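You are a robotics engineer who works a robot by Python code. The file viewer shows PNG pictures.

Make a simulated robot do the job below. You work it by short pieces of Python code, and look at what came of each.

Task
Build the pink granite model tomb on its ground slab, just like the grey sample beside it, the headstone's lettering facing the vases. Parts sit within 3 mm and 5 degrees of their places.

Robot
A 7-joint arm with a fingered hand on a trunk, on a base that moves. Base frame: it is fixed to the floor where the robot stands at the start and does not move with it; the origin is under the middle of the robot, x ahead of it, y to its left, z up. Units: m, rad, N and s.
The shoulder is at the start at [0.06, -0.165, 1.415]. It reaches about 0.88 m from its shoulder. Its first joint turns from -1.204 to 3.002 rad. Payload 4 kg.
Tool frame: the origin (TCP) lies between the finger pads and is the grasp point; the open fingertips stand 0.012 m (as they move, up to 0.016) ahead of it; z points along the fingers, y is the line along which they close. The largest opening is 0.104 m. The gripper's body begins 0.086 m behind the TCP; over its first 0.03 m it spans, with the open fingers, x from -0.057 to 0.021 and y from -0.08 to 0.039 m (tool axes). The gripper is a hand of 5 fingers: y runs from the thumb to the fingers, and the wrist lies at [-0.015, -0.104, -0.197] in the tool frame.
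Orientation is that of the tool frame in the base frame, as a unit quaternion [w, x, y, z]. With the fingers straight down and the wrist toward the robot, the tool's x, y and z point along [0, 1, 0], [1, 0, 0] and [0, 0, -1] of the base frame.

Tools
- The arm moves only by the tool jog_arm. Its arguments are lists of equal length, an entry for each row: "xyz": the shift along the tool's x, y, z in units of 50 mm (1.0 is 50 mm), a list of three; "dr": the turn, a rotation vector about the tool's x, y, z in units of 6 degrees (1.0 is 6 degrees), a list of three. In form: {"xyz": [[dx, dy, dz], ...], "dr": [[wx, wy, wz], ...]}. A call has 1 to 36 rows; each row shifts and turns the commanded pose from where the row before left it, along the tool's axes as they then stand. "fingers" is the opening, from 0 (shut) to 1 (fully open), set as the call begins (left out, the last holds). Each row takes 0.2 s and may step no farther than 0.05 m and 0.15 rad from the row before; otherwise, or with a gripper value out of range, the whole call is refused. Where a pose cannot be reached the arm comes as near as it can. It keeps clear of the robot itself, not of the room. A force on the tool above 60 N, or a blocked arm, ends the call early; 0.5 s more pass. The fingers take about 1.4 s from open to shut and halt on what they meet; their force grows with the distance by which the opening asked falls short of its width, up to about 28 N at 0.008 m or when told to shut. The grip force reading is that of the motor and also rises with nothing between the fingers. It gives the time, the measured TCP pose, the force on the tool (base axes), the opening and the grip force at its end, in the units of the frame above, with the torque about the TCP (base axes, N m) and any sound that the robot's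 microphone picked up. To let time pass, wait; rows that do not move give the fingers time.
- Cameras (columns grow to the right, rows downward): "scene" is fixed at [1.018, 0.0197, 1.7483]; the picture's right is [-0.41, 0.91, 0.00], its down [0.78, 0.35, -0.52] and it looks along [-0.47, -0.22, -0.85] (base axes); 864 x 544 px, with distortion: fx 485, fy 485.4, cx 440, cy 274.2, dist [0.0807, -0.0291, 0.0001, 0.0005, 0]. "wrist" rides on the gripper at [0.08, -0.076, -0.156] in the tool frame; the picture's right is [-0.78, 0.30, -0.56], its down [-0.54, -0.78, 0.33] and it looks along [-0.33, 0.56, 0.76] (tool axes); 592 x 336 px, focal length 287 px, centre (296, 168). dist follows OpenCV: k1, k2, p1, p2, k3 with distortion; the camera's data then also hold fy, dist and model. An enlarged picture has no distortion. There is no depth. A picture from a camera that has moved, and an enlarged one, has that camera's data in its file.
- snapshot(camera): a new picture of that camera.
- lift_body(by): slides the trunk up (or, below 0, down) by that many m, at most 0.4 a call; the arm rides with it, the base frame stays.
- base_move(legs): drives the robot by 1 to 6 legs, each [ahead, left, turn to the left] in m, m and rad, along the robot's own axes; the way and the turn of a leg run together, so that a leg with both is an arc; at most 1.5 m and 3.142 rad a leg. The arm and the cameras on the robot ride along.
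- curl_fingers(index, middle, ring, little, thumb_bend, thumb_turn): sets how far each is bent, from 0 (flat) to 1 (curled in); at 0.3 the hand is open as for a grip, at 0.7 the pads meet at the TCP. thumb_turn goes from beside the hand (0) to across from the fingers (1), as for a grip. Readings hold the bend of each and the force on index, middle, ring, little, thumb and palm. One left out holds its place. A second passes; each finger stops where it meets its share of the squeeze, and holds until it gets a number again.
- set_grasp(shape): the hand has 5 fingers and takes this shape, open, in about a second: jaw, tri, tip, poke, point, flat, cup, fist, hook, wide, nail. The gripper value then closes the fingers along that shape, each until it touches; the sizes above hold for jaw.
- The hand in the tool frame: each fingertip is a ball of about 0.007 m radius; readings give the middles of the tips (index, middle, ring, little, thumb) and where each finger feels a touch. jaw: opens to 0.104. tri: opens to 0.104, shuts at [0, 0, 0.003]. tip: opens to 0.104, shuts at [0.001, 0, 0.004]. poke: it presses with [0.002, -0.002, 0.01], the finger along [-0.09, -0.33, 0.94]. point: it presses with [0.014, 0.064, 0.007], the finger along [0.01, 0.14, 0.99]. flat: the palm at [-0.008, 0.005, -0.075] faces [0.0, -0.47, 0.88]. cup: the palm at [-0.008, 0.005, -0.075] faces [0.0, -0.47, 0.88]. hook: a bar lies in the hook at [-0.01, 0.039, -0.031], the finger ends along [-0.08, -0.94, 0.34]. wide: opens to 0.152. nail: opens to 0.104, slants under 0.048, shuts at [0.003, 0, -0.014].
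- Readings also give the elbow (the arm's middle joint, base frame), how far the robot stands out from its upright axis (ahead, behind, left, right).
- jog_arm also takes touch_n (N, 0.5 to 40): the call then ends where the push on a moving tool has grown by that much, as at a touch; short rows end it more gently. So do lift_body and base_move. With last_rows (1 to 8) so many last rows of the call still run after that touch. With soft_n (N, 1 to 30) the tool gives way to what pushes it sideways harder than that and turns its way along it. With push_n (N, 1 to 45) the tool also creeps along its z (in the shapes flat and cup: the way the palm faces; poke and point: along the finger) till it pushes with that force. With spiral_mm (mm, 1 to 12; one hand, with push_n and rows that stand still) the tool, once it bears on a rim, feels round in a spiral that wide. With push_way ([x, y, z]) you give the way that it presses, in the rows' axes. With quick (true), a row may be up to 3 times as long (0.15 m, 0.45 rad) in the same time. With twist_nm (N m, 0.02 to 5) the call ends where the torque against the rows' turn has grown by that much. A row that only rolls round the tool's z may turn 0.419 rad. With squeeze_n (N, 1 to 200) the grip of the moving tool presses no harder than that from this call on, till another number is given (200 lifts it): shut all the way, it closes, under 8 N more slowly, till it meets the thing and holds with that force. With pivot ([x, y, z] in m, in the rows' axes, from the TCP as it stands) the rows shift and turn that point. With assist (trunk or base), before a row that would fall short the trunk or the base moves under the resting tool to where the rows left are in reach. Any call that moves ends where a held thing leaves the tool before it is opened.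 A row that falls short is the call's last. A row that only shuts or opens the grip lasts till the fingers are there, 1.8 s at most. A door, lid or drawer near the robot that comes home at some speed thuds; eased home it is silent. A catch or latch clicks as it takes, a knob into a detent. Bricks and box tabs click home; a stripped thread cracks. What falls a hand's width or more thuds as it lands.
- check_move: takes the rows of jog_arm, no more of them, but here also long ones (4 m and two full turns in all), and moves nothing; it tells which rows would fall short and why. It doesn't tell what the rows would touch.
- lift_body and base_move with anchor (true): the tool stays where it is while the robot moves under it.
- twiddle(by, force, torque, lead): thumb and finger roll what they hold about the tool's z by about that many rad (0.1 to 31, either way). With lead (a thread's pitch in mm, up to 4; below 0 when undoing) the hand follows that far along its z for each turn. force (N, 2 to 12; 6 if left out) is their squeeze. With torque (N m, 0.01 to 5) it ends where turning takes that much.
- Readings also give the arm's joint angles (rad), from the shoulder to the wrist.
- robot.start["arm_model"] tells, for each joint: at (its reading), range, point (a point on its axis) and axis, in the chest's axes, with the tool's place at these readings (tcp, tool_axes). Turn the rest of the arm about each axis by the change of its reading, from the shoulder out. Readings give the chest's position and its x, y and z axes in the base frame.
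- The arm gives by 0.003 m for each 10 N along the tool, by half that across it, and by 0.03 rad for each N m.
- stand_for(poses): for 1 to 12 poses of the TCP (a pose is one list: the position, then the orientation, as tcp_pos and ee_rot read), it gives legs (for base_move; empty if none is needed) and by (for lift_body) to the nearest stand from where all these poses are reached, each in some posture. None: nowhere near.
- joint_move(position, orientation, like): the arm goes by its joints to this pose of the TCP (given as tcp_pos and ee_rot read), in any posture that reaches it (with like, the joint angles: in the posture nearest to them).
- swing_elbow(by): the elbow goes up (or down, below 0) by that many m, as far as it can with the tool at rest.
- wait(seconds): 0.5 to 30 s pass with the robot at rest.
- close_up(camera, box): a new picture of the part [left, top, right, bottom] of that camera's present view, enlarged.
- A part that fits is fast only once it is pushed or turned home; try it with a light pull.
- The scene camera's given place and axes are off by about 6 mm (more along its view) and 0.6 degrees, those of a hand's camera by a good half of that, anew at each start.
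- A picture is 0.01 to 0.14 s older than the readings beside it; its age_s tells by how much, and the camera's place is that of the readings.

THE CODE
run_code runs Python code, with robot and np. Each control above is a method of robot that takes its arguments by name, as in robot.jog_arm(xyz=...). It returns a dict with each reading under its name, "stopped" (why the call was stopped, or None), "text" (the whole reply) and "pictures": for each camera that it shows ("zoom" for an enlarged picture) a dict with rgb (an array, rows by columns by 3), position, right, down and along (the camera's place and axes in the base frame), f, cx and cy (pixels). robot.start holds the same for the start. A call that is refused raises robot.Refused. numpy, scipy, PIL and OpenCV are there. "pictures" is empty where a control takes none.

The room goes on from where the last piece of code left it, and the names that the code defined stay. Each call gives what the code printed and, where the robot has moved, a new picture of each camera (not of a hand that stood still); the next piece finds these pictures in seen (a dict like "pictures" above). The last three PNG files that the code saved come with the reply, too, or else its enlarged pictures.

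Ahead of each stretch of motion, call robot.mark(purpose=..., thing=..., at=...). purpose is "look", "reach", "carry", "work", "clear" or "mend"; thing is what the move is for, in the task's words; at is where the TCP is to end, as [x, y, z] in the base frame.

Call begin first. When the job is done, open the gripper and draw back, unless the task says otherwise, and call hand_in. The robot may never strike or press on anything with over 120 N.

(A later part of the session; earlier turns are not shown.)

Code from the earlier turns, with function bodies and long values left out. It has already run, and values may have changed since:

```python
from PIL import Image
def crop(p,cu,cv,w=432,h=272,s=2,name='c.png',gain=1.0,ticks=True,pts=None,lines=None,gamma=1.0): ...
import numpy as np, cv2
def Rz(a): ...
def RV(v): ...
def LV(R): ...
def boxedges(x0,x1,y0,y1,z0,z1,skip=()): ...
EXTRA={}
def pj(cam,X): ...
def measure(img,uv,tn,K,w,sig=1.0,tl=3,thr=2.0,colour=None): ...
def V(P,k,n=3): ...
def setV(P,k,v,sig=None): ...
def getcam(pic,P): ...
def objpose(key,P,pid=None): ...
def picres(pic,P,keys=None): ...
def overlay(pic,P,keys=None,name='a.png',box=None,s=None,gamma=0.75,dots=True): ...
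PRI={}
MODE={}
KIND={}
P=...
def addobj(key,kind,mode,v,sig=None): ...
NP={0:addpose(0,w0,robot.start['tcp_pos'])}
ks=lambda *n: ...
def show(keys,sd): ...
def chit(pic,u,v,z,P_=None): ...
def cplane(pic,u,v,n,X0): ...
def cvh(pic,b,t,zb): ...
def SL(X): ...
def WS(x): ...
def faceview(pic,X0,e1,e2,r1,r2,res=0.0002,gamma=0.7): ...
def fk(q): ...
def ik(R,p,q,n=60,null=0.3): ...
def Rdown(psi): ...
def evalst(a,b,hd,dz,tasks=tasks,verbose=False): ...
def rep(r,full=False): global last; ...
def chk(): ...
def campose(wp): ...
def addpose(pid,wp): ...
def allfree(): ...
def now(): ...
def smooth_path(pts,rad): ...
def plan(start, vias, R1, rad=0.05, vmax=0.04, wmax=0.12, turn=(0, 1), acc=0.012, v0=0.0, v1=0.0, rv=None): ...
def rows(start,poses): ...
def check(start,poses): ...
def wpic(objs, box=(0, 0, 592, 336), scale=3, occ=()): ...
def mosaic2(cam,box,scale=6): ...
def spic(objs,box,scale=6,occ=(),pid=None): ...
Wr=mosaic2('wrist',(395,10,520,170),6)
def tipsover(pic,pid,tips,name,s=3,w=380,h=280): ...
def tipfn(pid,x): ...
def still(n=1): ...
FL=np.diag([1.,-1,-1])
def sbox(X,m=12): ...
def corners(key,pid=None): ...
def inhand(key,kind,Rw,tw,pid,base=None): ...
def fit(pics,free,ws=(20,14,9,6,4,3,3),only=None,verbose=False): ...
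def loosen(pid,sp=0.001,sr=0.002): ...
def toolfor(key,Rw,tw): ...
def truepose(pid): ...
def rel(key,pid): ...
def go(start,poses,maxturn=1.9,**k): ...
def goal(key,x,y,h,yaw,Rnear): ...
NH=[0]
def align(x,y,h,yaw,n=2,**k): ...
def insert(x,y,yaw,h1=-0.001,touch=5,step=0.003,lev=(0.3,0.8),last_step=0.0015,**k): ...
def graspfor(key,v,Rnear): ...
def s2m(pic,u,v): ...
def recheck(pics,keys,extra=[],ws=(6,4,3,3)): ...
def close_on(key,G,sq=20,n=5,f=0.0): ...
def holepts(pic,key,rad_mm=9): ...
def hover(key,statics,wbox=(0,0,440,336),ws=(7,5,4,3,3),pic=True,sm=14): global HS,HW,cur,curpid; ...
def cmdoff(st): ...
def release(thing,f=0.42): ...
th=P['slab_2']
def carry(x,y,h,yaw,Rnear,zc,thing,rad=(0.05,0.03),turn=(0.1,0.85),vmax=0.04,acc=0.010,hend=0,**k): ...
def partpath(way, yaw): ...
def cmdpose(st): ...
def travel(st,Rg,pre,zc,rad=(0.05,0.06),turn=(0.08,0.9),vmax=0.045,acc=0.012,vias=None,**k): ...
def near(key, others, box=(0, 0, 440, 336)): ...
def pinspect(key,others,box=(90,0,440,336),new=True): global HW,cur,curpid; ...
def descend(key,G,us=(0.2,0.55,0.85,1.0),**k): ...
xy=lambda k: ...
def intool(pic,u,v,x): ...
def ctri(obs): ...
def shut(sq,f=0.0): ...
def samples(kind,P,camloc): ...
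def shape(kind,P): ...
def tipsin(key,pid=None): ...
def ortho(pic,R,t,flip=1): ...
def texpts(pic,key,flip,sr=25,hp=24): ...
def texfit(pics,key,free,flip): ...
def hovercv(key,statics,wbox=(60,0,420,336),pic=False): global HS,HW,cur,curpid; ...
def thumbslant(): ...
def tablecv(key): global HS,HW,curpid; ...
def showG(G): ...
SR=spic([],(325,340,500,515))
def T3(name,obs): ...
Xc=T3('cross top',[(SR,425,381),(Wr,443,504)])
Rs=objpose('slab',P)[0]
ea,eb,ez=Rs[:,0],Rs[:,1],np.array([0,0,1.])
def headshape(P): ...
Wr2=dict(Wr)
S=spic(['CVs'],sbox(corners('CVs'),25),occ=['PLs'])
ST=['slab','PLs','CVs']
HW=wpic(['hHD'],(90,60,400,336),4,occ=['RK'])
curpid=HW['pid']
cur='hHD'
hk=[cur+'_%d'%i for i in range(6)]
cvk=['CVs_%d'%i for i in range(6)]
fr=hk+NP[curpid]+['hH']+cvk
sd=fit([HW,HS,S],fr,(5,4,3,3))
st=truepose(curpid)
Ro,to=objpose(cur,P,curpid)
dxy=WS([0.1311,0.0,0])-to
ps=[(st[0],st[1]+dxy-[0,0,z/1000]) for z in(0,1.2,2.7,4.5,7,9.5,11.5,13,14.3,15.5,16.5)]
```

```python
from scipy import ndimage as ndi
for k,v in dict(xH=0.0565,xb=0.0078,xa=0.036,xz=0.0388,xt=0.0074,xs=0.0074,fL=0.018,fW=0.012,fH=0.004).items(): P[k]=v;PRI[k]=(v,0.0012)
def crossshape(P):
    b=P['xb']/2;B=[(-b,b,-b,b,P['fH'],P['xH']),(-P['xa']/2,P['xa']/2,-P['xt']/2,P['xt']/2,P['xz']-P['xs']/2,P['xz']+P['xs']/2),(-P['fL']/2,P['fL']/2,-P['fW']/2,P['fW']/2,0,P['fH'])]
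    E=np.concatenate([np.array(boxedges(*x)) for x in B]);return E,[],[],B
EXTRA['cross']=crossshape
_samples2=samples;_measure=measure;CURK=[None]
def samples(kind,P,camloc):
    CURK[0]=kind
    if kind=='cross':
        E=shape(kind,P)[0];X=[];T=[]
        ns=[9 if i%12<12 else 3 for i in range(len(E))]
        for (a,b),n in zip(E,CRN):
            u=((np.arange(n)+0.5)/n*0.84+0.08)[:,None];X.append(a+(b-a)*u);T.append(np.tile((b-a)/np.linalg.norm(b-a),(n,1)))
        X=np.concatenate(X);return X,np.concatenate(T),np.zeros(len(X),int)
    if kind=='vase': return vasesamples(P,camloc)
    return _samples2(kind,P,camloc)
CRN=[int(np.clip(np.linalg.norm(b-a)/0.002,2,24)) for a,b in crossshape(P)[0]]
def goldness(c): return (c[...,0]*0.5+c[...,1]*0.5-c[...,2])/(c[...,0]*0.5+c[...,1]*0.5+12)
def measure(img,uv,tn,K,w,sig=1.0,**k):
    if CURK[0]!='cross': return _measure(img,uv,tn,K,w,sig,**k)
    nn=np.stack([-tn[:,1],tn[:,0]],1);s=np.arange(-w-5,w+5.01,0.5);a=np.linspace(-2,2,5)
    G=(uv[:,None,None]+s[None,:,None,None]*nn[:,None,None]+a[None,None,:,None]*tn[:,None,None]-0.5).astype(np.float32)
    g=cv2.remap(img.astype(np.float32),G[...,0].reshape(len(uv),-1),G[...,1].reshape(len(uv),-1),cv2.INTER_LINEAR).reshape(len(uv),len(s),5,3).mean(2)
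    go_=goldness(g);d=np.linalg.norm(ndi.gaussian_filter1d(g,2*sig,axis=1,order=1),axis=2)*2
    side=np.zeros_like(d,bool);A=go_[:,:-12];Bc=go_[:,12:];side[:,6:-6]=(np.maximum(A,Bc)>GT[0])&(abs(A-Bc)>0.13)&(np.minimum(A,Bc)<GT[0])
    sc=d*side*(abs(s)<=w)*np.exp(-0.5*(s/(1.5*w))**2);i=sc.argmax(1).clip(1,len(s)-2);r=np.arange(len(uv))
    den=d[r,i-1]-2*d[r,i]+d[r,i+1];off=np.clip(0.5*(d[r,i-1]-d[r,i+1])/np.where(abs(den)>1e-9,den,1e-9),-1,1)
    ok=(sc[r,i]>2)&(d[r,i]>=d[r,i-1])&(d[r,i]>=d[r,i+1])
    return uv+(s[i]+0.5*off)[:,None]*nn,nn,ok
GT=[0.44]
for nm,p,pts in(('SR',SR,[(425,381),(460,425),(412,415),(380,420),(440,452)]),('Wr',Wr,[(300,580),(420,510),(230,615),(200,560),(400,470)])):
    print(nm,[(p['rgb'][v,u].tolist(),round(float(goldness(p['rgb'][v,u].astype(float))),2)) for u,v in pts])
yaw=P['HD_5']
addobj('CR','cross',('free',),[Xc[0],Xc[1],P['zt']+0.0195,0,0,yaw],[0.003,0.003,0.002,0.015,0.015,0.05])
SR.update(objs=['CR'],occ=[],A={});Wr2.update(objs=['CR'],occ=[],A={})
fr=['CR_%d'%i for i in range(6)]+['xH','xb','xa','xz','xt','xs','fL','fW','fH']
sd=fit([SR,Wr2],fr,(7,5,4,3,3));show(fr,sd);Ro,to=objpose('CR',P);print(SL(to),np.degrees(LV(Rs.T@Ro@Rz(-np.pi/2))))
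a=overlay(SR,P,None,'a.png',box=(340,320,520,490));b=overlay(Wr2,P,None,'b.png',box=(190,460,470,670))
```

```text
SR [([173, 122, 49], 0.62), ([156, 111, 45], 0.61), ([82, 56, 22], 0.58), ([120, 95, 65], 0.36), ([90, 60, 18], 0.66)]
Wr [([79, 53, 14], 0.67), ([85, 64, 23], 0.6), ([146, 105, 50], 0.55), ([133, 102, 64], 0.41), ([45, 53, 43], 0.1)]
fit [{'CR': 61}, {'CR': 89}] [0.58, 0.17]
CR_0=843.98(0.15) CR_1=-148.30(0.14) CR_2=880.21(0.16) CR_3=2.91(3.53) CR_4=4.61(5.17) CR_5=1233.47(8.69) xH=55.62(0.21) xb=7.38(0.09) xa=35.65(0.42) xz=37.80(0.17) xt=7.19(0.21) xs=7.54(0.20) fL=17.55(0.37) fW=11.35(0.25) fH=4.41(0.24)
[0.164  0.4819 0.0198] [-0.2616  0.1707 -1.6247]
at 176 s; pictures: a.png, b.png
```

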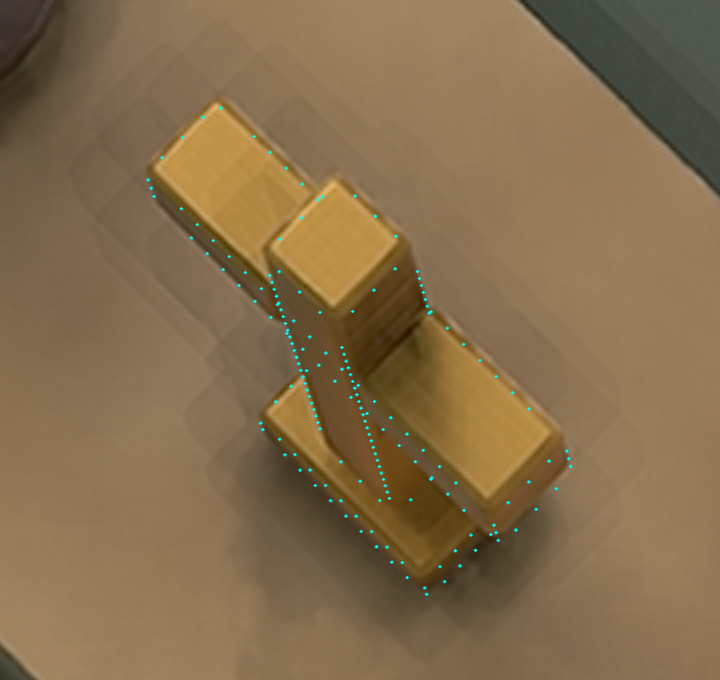

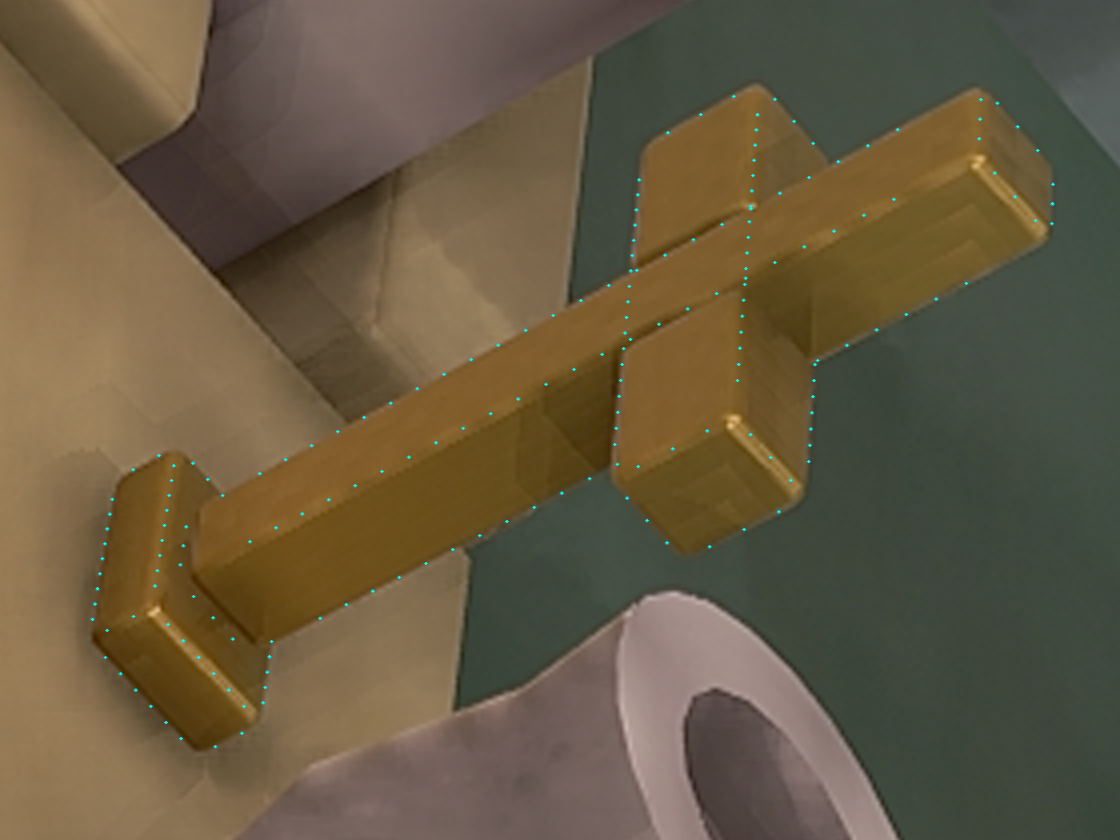

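```python
GC=(FL,[-0.0003,0.0,P['xz']+0.0033],[0,0,0])
setV(P,'CR_',[P['CR_0'],P['CR_1'],P['CR_2'],0,0,P['HD_5']],[0.001,0.001,0.001,0.01,0.01,0.02])
Rg,g=graspfor('CR',GC,Rdown(th));print(SL(g))
HWhead=HW;pidhead=curpid;keyhead=cur
st=release('headstone',0.40)
if max(last['finger forces'])>1: rep(robot.jog_arm(**still(1)))
sc=cmdpose(st);pre=g+[0,0,0.036]
robot.mark(purpose='reach',thing='cross',at=g.tolist())
top=sc[1]+[0,0,0.052]
ps=plan(sc,[top,top+eb*0.09,pre+[0,0,0.025]-eb*0.03,pre],Rg,rad=[0.018,0.04,0.03],vmax=0.046,acc=0.012,turn=(0.15,0.85))
print([(SL(p)*1000).round().tolist() for R,p in ps])
r=go(sc,ps,maxturn=0.2)
HW=wpic(['CR'],(200,130,420,336),5);curpid=HW['pid'];loosen(curpid,0.0008,0.002)
sd=fit([HW],NP[curpid],(14,10,6,4,3));R,t=truepose(curpid);Ro,to=objpose('CR',P)
print('part in tool',(R.T@(to-t)*1000).round(2),np.degrees(LV(FL.T@R.T@Ro)).round(2),'np',(V(P,'np%s_'%curpid)*1000).round(2));overlay(HW,P,None,'a.png');
Ro,to=objpose(keyhead,P,pidhead);Rl=Rs.T@Ro
fr=addobj('HDs','head',('on','slab'),np.r_[SL(to)-[0,0,P['sH']],0,0,np.arctan2(Rl[1,0],Rl[0,0])],[0.001,0.001,0.0003,0.002,0.002,0.02])
S=spic(['HDs','PLs','slab'],sbox(corners('HDs'),25),occ=['CVs']);sd=fit([S],fr,(6,4,3));show(fr,sd);overlay(S,P,None,'b.png');
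```

```text
[0.164  0.4822 0.0609]
t 178.4 stop None tcp [0.6651, -0.5973, 1.0107] [-0.003, 0.808, 0.589, 0.012] F [0.2, 0.4, -0.1] T [-0.02, 0.0, 0.05] w 0.0408 g 0.1 ff [0.0, 0.1, 0.0, 0.0, 0.0, 0.0]
 commanded - true mm [ 0.55  1.08 -2.68] mrad [-2.7  0.6 -1.9]
[[131.0, 0.0, 155.0], [131.0, 0.0, 173.0], [131.0, 9.0, 198.0], [131.0, 50.0, 200.0], [132.0, 94.0, 197.0], [135.0, 137.0, 190.0], [139.0, 181.0, 180.0], [143.0, 224.0, 171.0], [147.0, 267.0, 162.0], [151.0, 310.0, 152.0], [155.0, 354.0, 143.0], [159.0, 397.0, 134.0], [162.0, 436.0, 125.0], [164.0, 462.0, 112.0], [164.0, 477.0, 101.0], [164.0, 482.0, 97.0]]
t 182.0 stop None tcp [0.844, -0.1473, 0.9569] [0.0, 0.814, 0.581, 0.0] F [0.2, 0.3, -0.4] T [-0.01, 0.01, -0.02] w 0.0412 g 0.0 ff [0.0, 0.1, 0.0, 0.0, 0.0, 0.0]
 rows 16 off mm [ 1.3   1.1  -0.24] mrad [ 0.4 -2.4  4.8] SL [0.1649 0.4837 0.0967] q [1.038, 0.288, -1.236, 1.239, 0.421, -1.333, 1.281] trunk [-0.832, 0.078]
fit [{'CR': 69}] [0.58]
part in tool [-2.24 -0.37 77.08] [ 0.1   0.06 -0.29] np [-0.48  0.58  0.22]
fit [{'HDs': 136, 'PLs': 97, 'slab': 47}] [0.49]
HDs_0=131.63(0.12) HDs_1=-0.03(0.35) HDs_2=29.30(0.29) HDs_3=1.10(0.95) HDs_4=0.78(1.80) HDs_5=1569.55(1.36)
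at 182 s; pictures: scene, wrist, a.png, b.png
```

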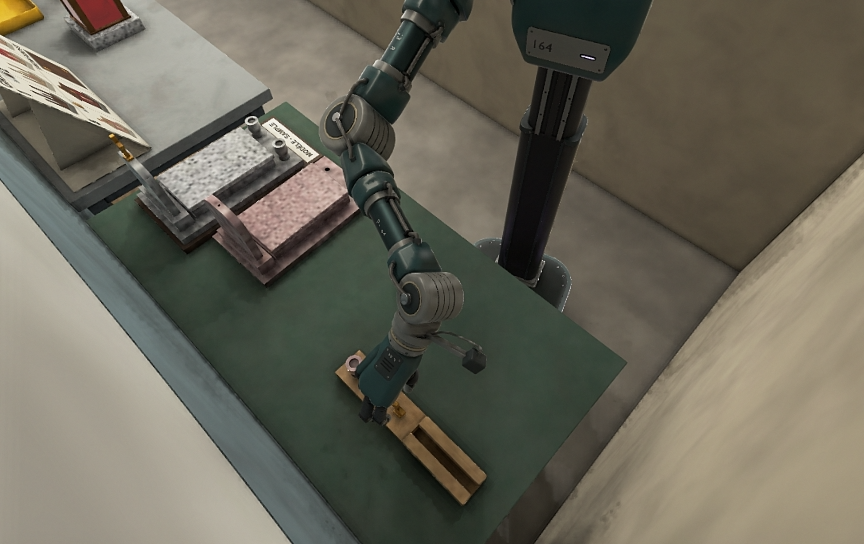

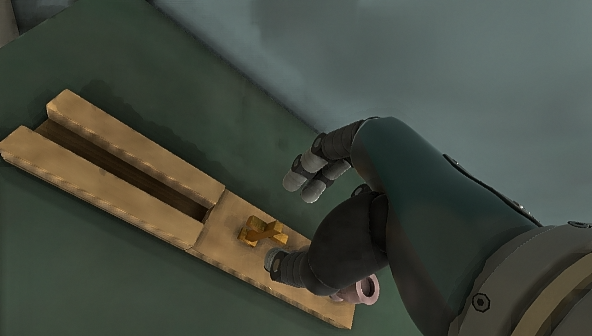

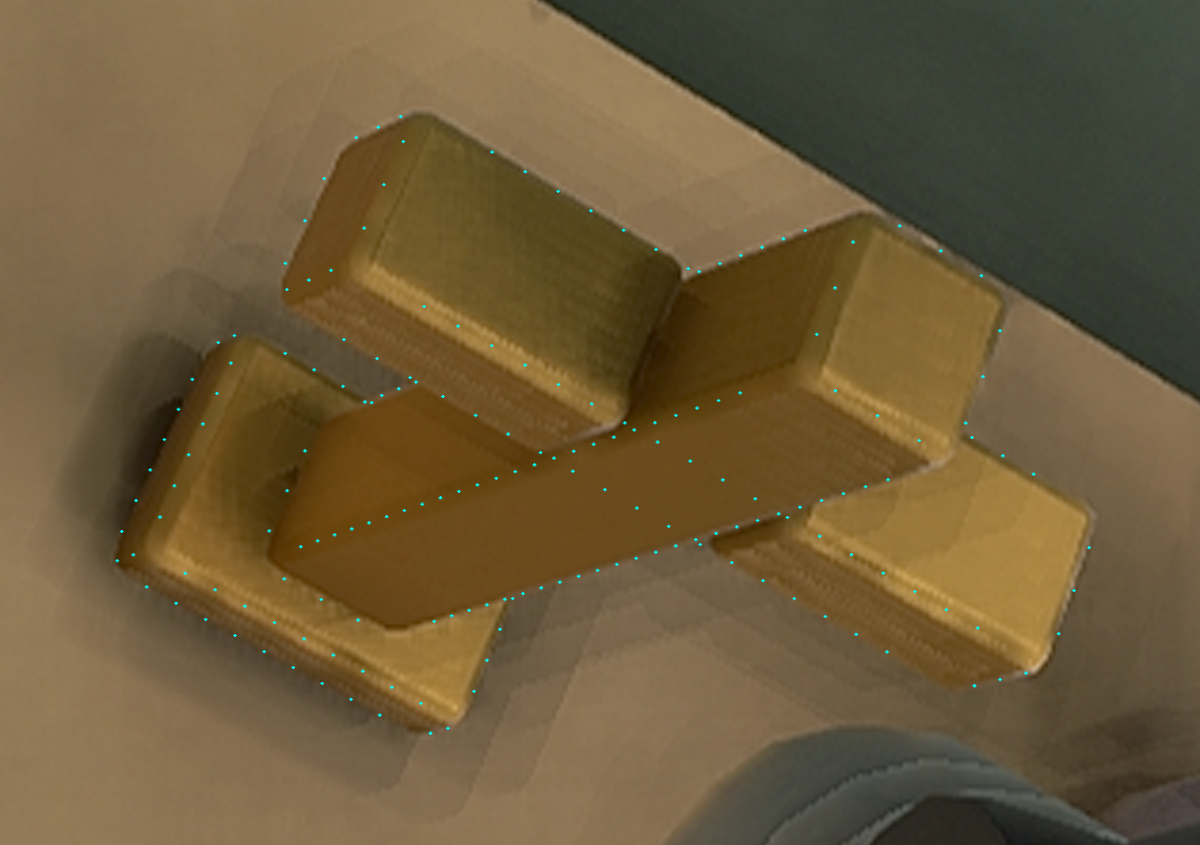

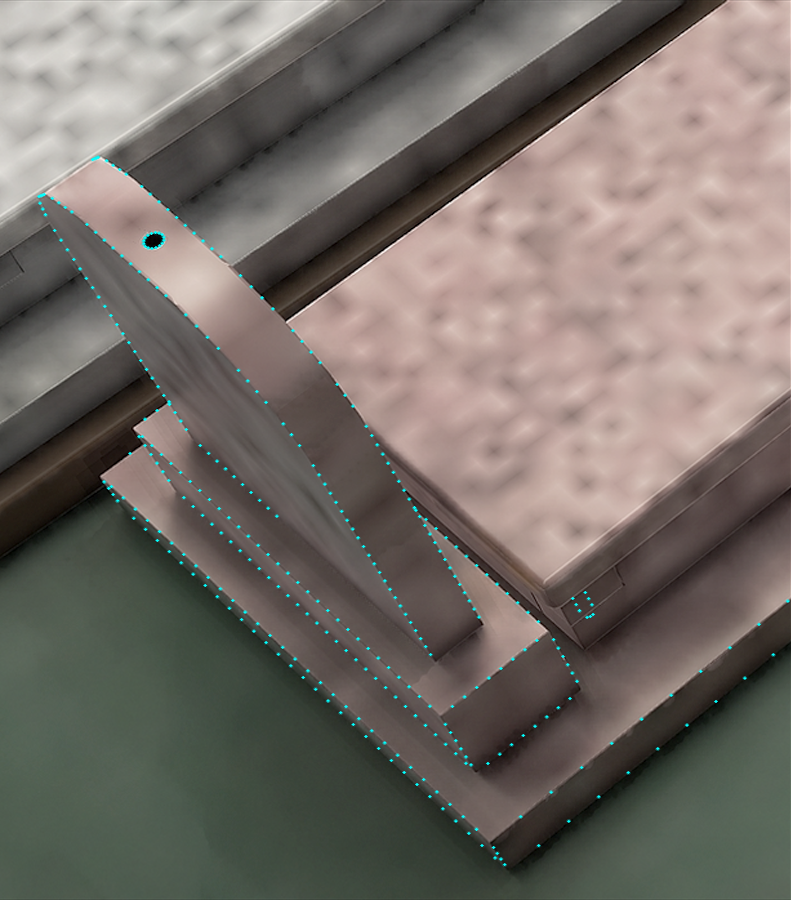

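```python
st=truepose(curpid);Rg,g=graspfor('CR',GC,st[0]);g2=g+eb*0.0012+ea*0.0008-[0,0,0.0004];rv=LV(Rg@st[0].T)*0.3
ps=[(RV(rv*min(1,2*u))@st[0],np.r_[st[1][:2]+(g2-st[1])[:2]*min(1,2*u),st[1][2]+(g2[2]-st[1][2])*u]) for u in(0.2,0.55,0.85,1.0)]
r=go(st,ps,maxturn=0.2,fingers=0.26)
HW=wpic(['CR'],(220,130,380,290),6);curpid=HW['pid'];loosen(curpid,0.0008,0.002)
sd=fit([HW],NP[curpid],(14,10,6,4,3));R,t=truepose(curpid);Ro,to=objpose('CR',P)
print('part in tool',(R.T@(to-t)*1000).round(2),np.degrees(LV(FL.T@R.T@Ro)).round(2),'np',(V(P,'np%s_'%curpid)*1000).round(2));overlay(HW,P,None,'a.png');tipsin('CR')
```

```text
t 183.1 stop None tcp [0.844, -0.1476, 0.9215] [-0.002, 0.817, 0.577, 0.001] F [0.1, -0.7, 0.9] T [0.0, -0.02, 0.01] w 0.0269 g 0.1 ff [0.0, 0.0, 0.1, 0.0, 0.1, 0.0]
 rows 4 off mm [-0.36  0.67 -0.86] mrad [ 1.8  2.5 -7.6] SL [0.1642 0.4839 0.0596] q [0.998, 0.265, -1.267, 1.162, 0.389, -1.255, 1.312] trunk [-0.832, 0.078]
fit [{'CR': 72}] [0.4]
part in tool [-1.6   0.49 40.1 ] [-0.09  0.09  0.21] np [-0.75 -0.26  0.27]
tips in part frame [[9.5, -19.3, 35.5], [-7.5, -19.4, 36.8], [-23.8, 7.6, 96.8], [-34.0, 8.4, 101.9], [1.7, 19.4, 37.9]]
at 183 s; pictures: scene, wrist, a.png
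```

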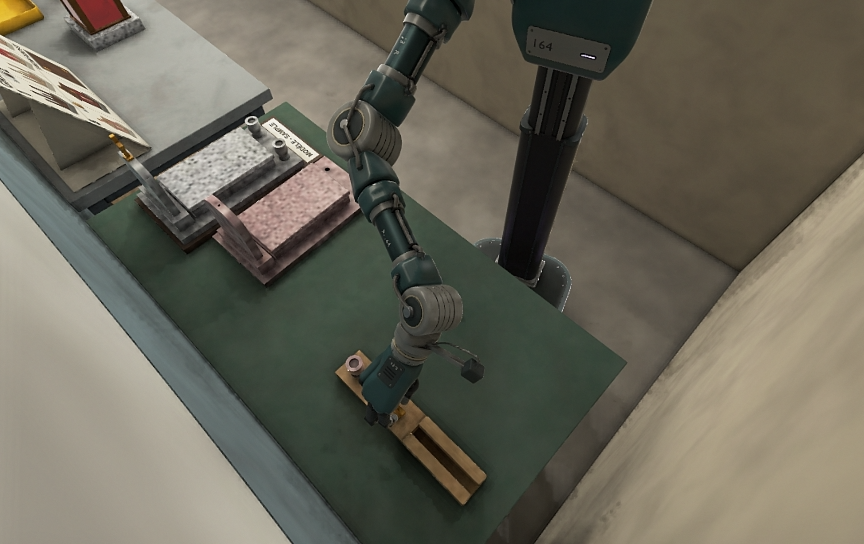

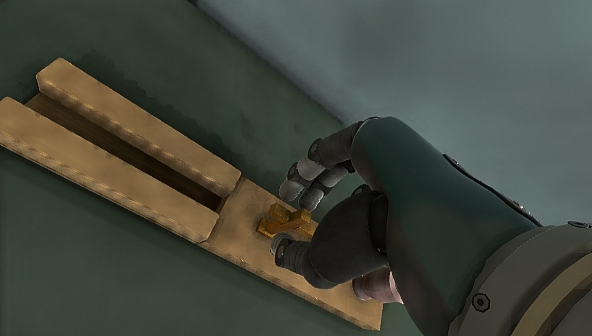

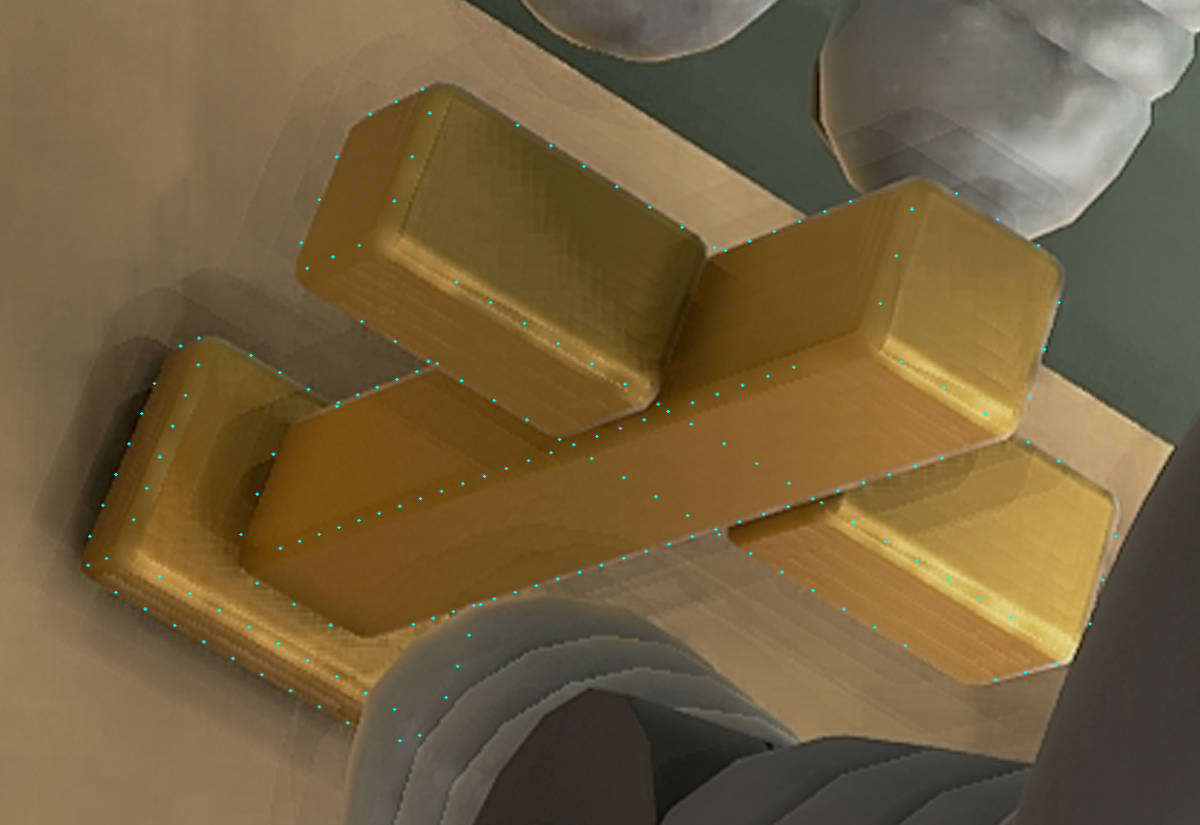

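```python
r=rep(robot.jog_arm(**still(1),fingers=0.0,squeeze_n=15))
if r['finger forces'][4]<6: r=rep(robot.jog_arm(**still(2)))
print(r.get('touch'),r['fingertips'])
R,t=now();Ro,to=objpose('CR',P)
hk=addobj('hCR','cross',('hand',FL),np.r_[R.T@(to-t),LV(FL.T@R.T@Ro)],[0.003]*3+[0.04]*3)
HW=wpic(['hCR'],(220,130,380,290),6);curpid=HW['pid'];loosen(curpid,0.0008,0.002)
sd=fit([HW],hk,(20,14,10,6,4,3));show(hk,sd);cur='hCR';rel(cur,curpid);overlay(HW,P,None,'a.png');tipsin('hCR')
```

```text
t 184.6 stop None tcp [0.8441, -0.1479, 0.9215] [-0.001, 0.818, 0.576, 0.001] F [-0.1, 0.7, -0.5] T [-0.02, -0.03, 0.05] w 0.0028 g 15.0 ff [5.9, 3.8, 0.0, 0.0, 9.3, 0.1]
[[0.0083, 0.0009, 0.0046], [-0.0095, 0.0048, 0.0034], None, None, [0.0002, -0.0052, 0.0028]] [[0.009, 0.0057, 0.0041], [-0.0091, 0.0093, 0.0045], [-0.0241, -0.0064, -0.0572], [-0.0359, -0.008, -0.0629], [-0.0001, -0.0104, 0.0024]]
fit [{'hCR': 47}] [0.59]
hCR_0=-1.83(0.41) hCR_1=-0.24(0.40) hCR_2=41.76(1.02) hCR_3=1.54(4.36) hCR_4=-9.34(5.94) hCR_5=132.04(10.17)
 part on slab mm [164.04 481.96   2.02] yaw 95.72 roll 0.09 pitch -0.63 deg
tips in part frame [[10.3, -7.3, 37.6], [-8.1, -8.5, 37.3], [-20.3, 9.1, 99.1], [-31.8, 12.3, 105.0], [3.4, 9.9, 39.3]]
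touch in part frame [[10.2, -2.4, 37.1], [-7.9, -4.0, 38.4], None, None, [3.0, 4.7, 38.9]]
at 185 s; pictures: scene, wrist, a.png
```

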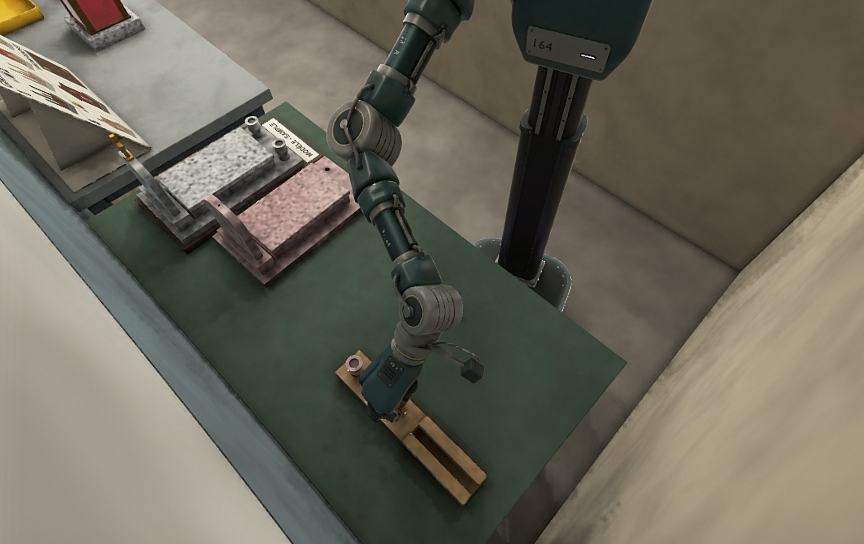

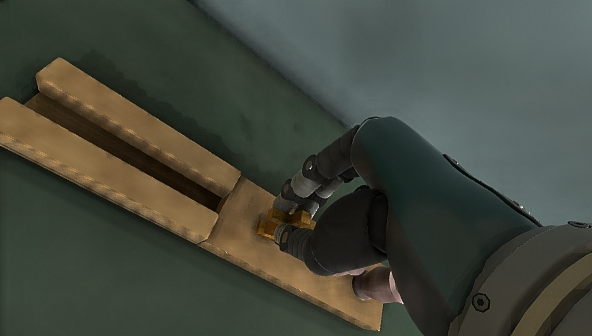

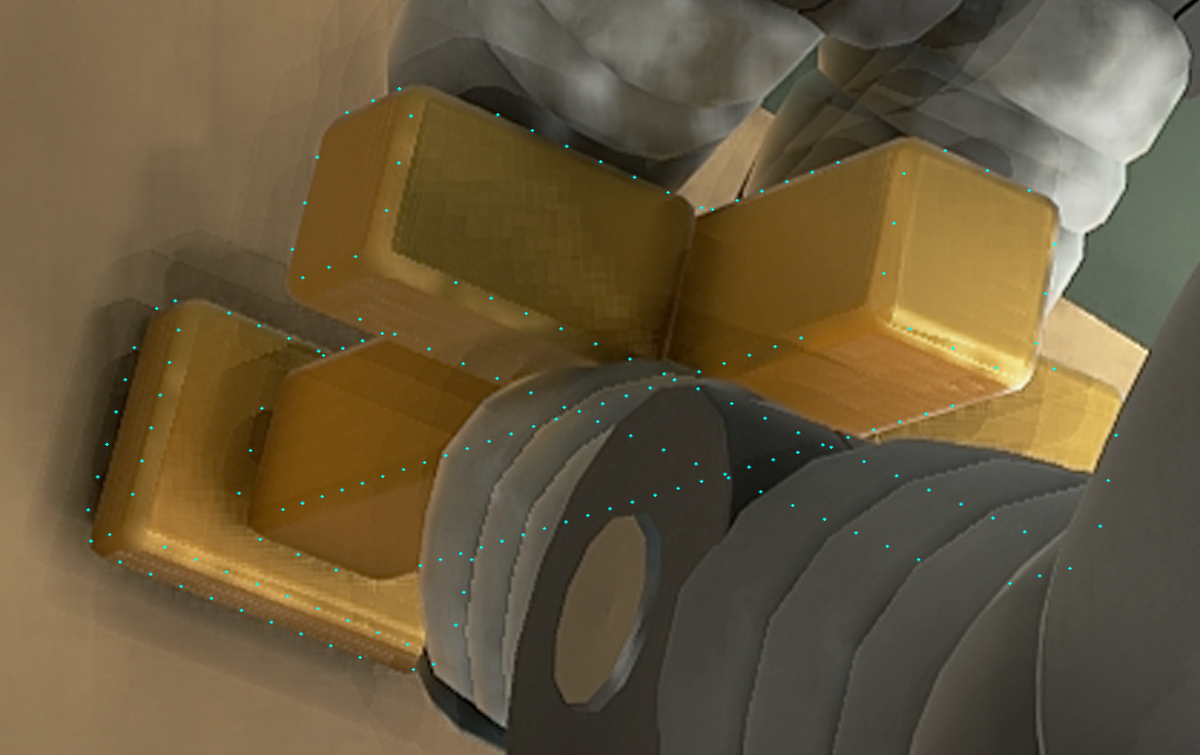

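```python
P['hCR_2']=0.0403
st=truepose(curpid);HT=P['HDs_2']+P['hH'];print(HT)
Rt,pt=goal(cur,0.1314,0,HT+0.023,np.pi/2,st[0]);print(SL(pt),np.degrees(LV(Rt@st[0].T)))
robot.mark(purpose='carry',thing='cross',at=(pt-[0,0,0.023]).tolist())
sc=cmdpose(st)
ps0=[(sc[0],sc[1]+[0,0,z]) for z in(0.002,0.007,0.015,0.026)]
v1=sc[1]+[0,0,0.085];v2=pt+eb*0.13+[0,0,0.008]
ps=ps0+plan(ps0[-1],[v1,v2,pt],Rt,rad=[0.04,0.08],vmax=0.044,acc=0.010,turn=(0.15,0.85),v0=0.012)
v=V(P,cur+'_',6);print([(SL(p+R@v[:3])*1000).round().tolist() for R,p in ps])
r=go(sc,ps,maxturn=0.3)
def hover2(key,statics,wbox,sm=16,ws=(16,12,8,6,4,3,3),occ=(),spri=(0.002,0.06),extra=(),wscale=5):
    global cur,curpid,HW,HS
    NH[0]+=1;k=key.split('#')[0]+'#%d'%NH[0];hk=addobj(k,KIND[key],MODE[key],V(P,key+'_',6),[spri[0]]*3+[spri[1]]*3)
    HW=wpic([k]+statics,wbox,wscale,occ=occ);pid=HW['pid'];loosen(pid,0.0008,0.002)
    HS=spic([k],sbox(corners(k,pid),sm),pid=pid,occ=list(statics)+list(occ))
    fit([HW],NP[pid],(10,6,4),only=statics)
    sd=fit([HW,HS],hk+NP[pid]+list(extra),ws);show(hk+NP[pid]+list(extra),sd);rel(k,pid);cur,curpid=k,pid
    view2(k,statics)
def view2(k,statics,m=70):
    out=[]
    for p in(HW,HS):
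        o=p['objs'];p['objs']=[k]+list(statics);R,t=objpose(k,P,curpid)
        X=np.vstack([corners(k,curpid),t-R[:,2]*0.028]);uv=pj(getcam(p,P),X);lo=uv.min(0)-m;hi=uv.max(0)+m
        a=overlay(p,P,None,None,box=(int(max(0,lo[0])),int(max(0,lo[1])),int(min(p['rgb'].shape[1],hi[0])),int(min(p['rgb'].shape[0],hi[1]))));p['objs']=o
        out.append(cv2.resize(a,None,fx=720/a.shape[0],fy=720/a.shape[0],interpolation=cv2.INTER_AREA))
    Image.fromarray(np.hstack(out)).save('a.png')
hover2(cur,['HDs'],(170,140,380,320))
```

```text
0.15475487882734426
[0.1318 0.0022 0.2338] [-0.6372  0.0713 -5.7248]
 commanded - true mm [-0.97 -2.23  0.33] mrad [-1.9  0.3  2.8]
[[164.0, 479.0, 22.0], [164.0, 479.0, 27.0], [164.0, 479.0, 35.0], [164.0, 479.0, 46.0], [164.0, 479.0, 62.0], [163.0, 476.0, 87.0], [161.0, 451.0, 112.0], [157.0, 411.0, 124.0], [154.0, 370.0, 135.0], [150.0, 329.0, 146.0], [146.0, 288.0, 158.0], [142.0, 247.0, 169.0], [138.0, 206.0, 180.0], [135.0, 164.0, 190.0], [133.0, 122.0, 196.0], [132.0, 80.0, 198.0], [131.0, 46.0, 196.0], [131.0, 21.0, 195.0], [131.0, 6.0, 194.0], [131.0, -0.0, 194.0]]
t 189.0 stop None tcp [0.668, -0.5955, 1.0955] [0.004, 0.845, 0.535, -0.003] F [1.0, -0.2, -0.9] T [0.0, -0.04, 0.05] w 0.0017 g 14.8 ff [8.9, 6.2, 0.0, 0.0, 15.1, 0.0]
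 rows 20 off mm [1.27 0.42 1.28] mrad [-1.6 -1.7 -1. ] SL [0.1329 0.003  0.2351] q [0.833, 1.548, -0.948, 1.813, 1.033, -1.002, 0.869] trunk [-0.832, 0.078]
fit [{'HDs': 125}] [0.46]
fit [{'hCR#41': 49, 'HDs': 122}, {'hCR#41': 94}] [0.39, 0.79]
hCR#41_0=-3.81(0.17) hCR#41_1=-1.58(0.15) hCR#41_2=40.10(0.36) hCR#41_3=22.65(2.51) hCR#41_4=60.38(3.58) hCR#41_5=142.22(6.26) nr70_0=-0.20(1.41) nr70_1=1.35(0.80) nr70_2=-0.33(1.07) np70_0=-0.21(0.11) np70_1=-0.23(0.23) np70_2=-0.65(0.35)
 part on slab mm [130.8   -1.35 178.6 ] yaw 90.55 roll 1.44 pitch 3.99 deg
at 189 s; pictures: scene, wrist, a.png
```

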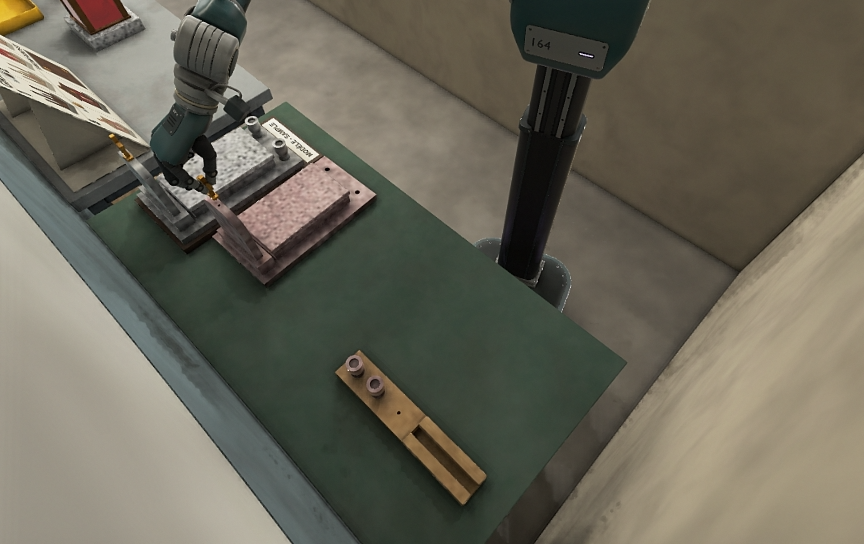

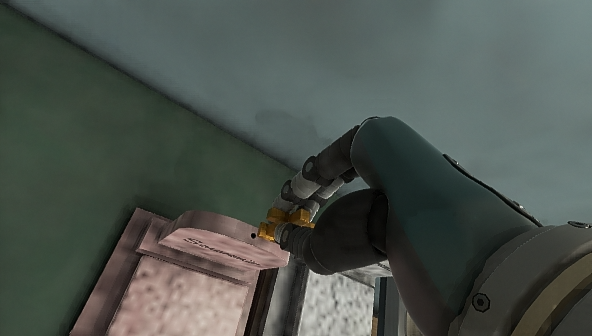

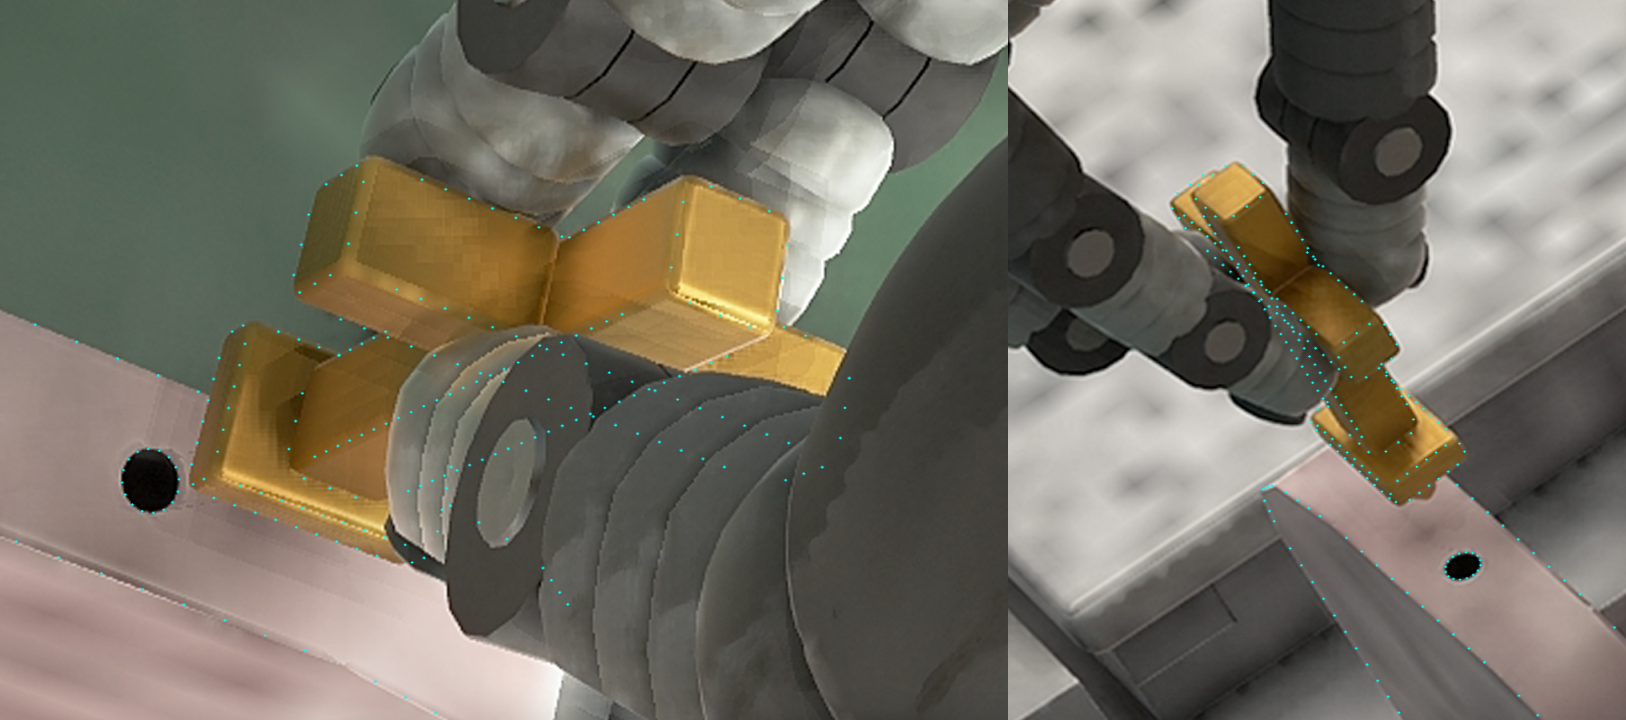

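```python
P['xr']=0.0008;PRI['xr']=(0.0008,0.0003)
for k,v in dict(xH=0.056,xb=0.008,xa=0.036,xz=0.038,xt=0.008,xs=0.008,fL=0.018,fW=0.012,fH=0.004).items(): P[k]=v;PRI[k]=(v,0.0005)
def crossboxes(P):
    b=P['xb']/2;return [(-b,b,-b,b,P['fH']-0.001,P['xH']),(-P['xa']/2,P['xa']/2,-P['xt']/2,P['xt']/2,P['xz']-P['xs']/2,P['xz']+P['xs']/2),(-P['fL']/2,P['fL']/2,-P['fW']/2,P['fW']/2,0,P['fH'])]
def crossshape(P):
    m=0.0005;B=[(b[0]+m,b[1]-m,b[2]+m,b[3]-m,b[4]+m,b[5]-m) for b in crossboxes(P)];return np.zeros((1,2,3)),[],[],B
EXTRA['cross']=crossshape
CRN2=[(3,3,26),(18,3,3),(9,6,2)]
def crosssamples(P,camloc):
    rho=P['xr'];X=[];T=[];I=np.eye(3)
    for b,ns in zip(crossboxes(P),CRN2):
        lo=np.array(b[0::2])+rho;hi=np.array(b[1::2])-rho;c=(lo+hi)/2;h=(hi-lo)/2
        for ax in range(3):
            i,j=[a for a in range(3) if a!=ax];t=((np.arange(ns[ax])+0.5)/ns[ax]*2-1)*h[ax]*0.9
            for si in(1,-1):
                for sj in(1,-1):
                    A=c+t[:,None]*I[ax]+si*h[i]*I[i]+sj*h[j]*I[j];nn=np.cross(I[ax],camloc-A[0]);nn/=np.linalg.norm(nn)
                    if nn[i]*si+nn[j]*sj<0: nn=-nn
                    sil=nn[i]*si>0 and nn[j]*sj>0
                    X.append(A+rho*nn if sil else np.tile([0,0,0.02],(len(t),1)));T.append(np.tile(I[ax],(len(t),1)))
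    X=np.concatenate(X);return X,np.concatenate(T),np.zeros(len(X),int)
def samples(kind,P,camloc):
    CURK[0]=kind
    if kind=='cross': return crosssamples(P,camloc)
    if kind=='vase': return vasesamples(P,camloc)
    return _samples2(kind,P,camloc)
hk=[cur+'_%d'%i for i in range(6)];hd=['HDs_%d'%i for i in range(6)]
HS['objs']=[cur,'HDs'];HS['occ']=[];HS['A']={};HW['A']={};Wr2['A']={};S['A']={}
fr=hk+NP[curpid]+['CR_%d'%i for i in range(6)]+['xH','xb','xa','xz','xt','xs','fL','fW','fH','xr']
sd=fit([HW,HS,Wr2],fr,(6,4,3,3));show(fr,sd);rel(cur,curpid);view2(cur,['HDs'])
Ro,to=objpose('HDs',P);HOLE=to+Ro[:,2]*P['hH'];print('hole',(SL(HOLE)-[0,0,P['sH']])*1000)
R,t=objpose(cur,P,curpid);uv=pj(getcam(HS,P),np.array([t-R[:,2]*L for L in(0.006,0.008,0.010,0.012,0.014)]))
crop(HS,uv[2,0],uv[2,1]-5,110,110,7,'b.png',gamma=0.7,pts=uv);
```

```text
fit [{'hCR#41': 52, 'HDs': 118}, {'hCR#41': 67, 'HDs': 67}, {'CR': 92}] [0.37, 0.3, 0.2]
hCR#41_0=-3.83(0.22) hCR#41_1=-1.60(0.15) hCR#41_2=40.25(0.39) hCR#41_3=23.22(2.60) hCR#41_4=61.98(4.76) hCR#41_5=136.70(6.84) nr70_0=-0.54(1.42) nr70_1=1.39(0.79) nr70_2=-0.17(1.07) np70_0=-0.21(0.11) np70_1=-0.18(0.23) np70_2=-0.60(0.35) CR_0=843.96(0.64) CR_1=-148.33(0.58) CR_2=880.09(0.37) CR_3=0.08(4.44) CR_4=1.29(5.79) CR_5=1236.14(10.18) xH=55.93(0.22) xb=7.84(0.13) xa=35.95(0.29) xz=37.97(0.16) xt=7.74(0.20) xs=7.86(0.21) fL=17.93(0.32) fW=11.82(0.16) fH=4.65(0.25) xr=0.80(0.22)
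 part on slab mm [130.77  -1.32 178.5 ] yaw 90.24 roll 1.46 pitch 4.10 deg
hole [131.7723   0.066  154.7548]
at 189 s; pictures: a.png, b.png
```

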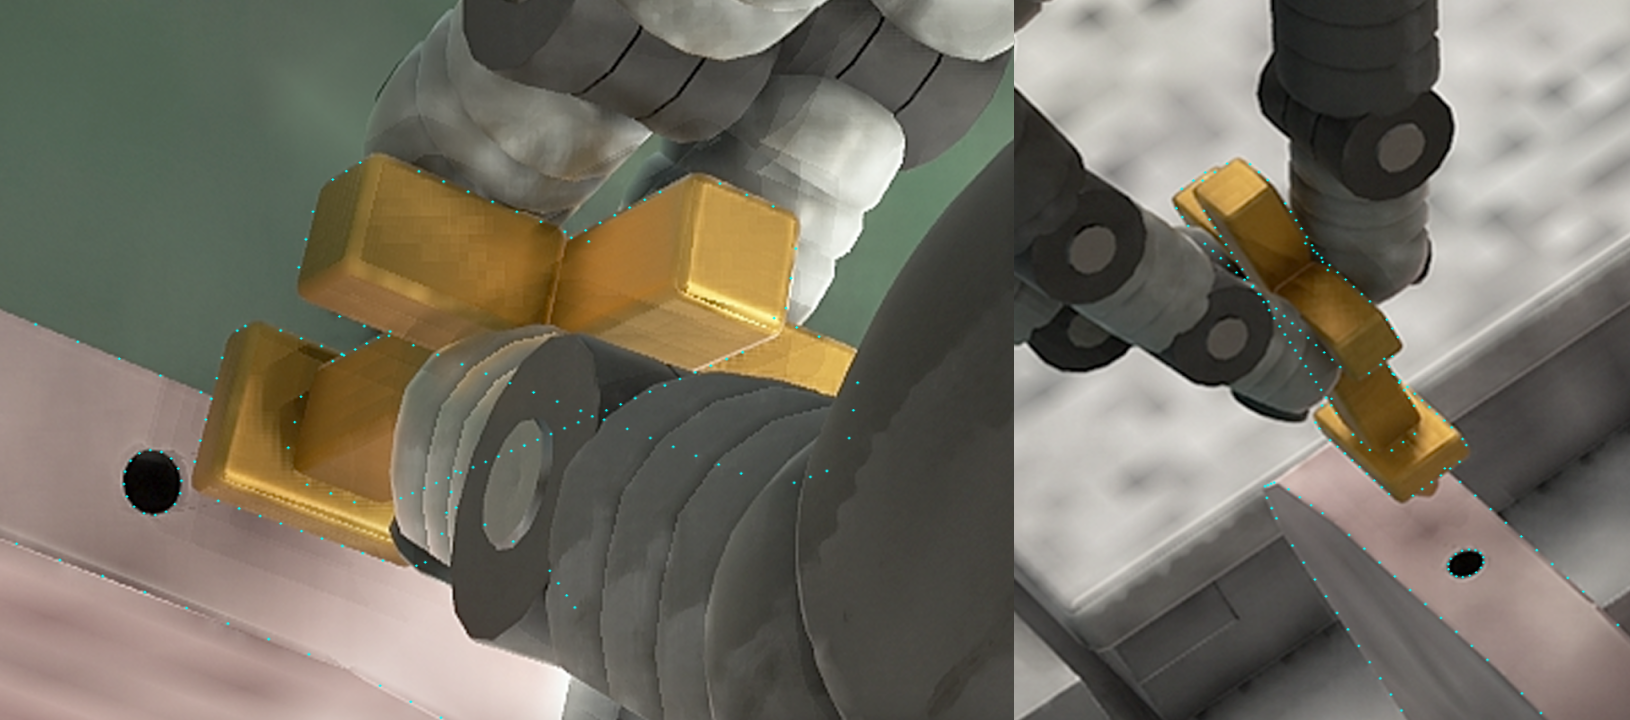

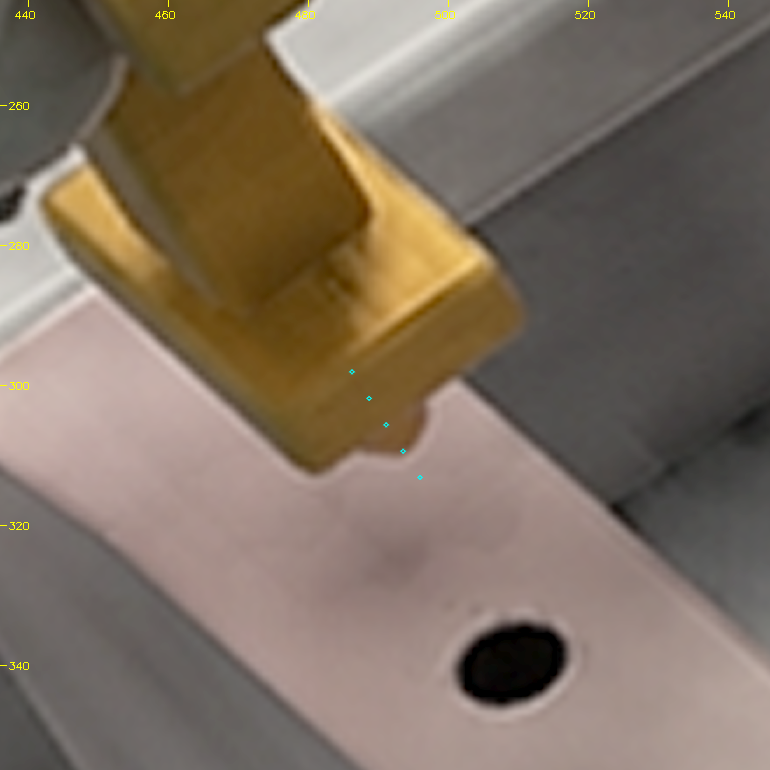

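```python
hx,hy=SL(HOLE)[:2]
align(hx,hy,HT+0.0147,np.pi/2,n=3)
hover2(cur,['HDs'],(170,140,380,320),ws=(10,7,5,4,3,3))
R,t=objpose(cur,P,curpid);print('tip',((SL(t-R[:,2]*0.011)-SL(HOLE))*1000).round(2))
```

```text
step mm [-0.47 -1.43 -8.82] deg [ 3.47 -2.63 -0.19]
t 189.9 stop None tcp [0.6677, -0.5975, 1.0855] [-0.01, 0.845, 0.535, 0.031] F [-0.3, 0.1, -0.3] T [0.02, -0.02, 0.02] w 0.0017 g 14.7 ff [9.0, 6.1, 0.0, 0.0, 15.2, 0.0]
 rows 3 off mm [ 0.68 -0.35 -1.86] mrad [ 3.7 -0.   3.3] SL [0.1335 0.0011 0.2238] q [0.803, 1.585, -0.974, 1.799, 1.082, -0.874, 0.883] trunk [-0.832, 0.078]
fit [{'HDs': 137}] [0.41]
fit [{'hCR#42': 51, 'HDs': 131}, {'hCR#42': 68}] [0.34, 0.42]
hCR#42_0=-3.63(0.16) hCR#42_1=-1.85(0.14) hCR#42_2=39.49(0.34) hCR#42_3=24.53(2.53) hCR#42_4=62.32(3.47) hCR#42_5=134.89(6.60) nr71_0=0.95(1.27) nr71_1=2.35(0.79) nr71_2=-1.09(1.05) np71_0=-1.28(0.11) np71_1=-0.58(0.20) np71_2=1.38(0.33)
 part on slab mm [131.09  -0.68 169.74] yaw 90.03 roll 0.29 pitch -0.20 deg
tip [-0.74 -0.71  3.99]
at 190 s; pictures: scene, wrist, a.png
```

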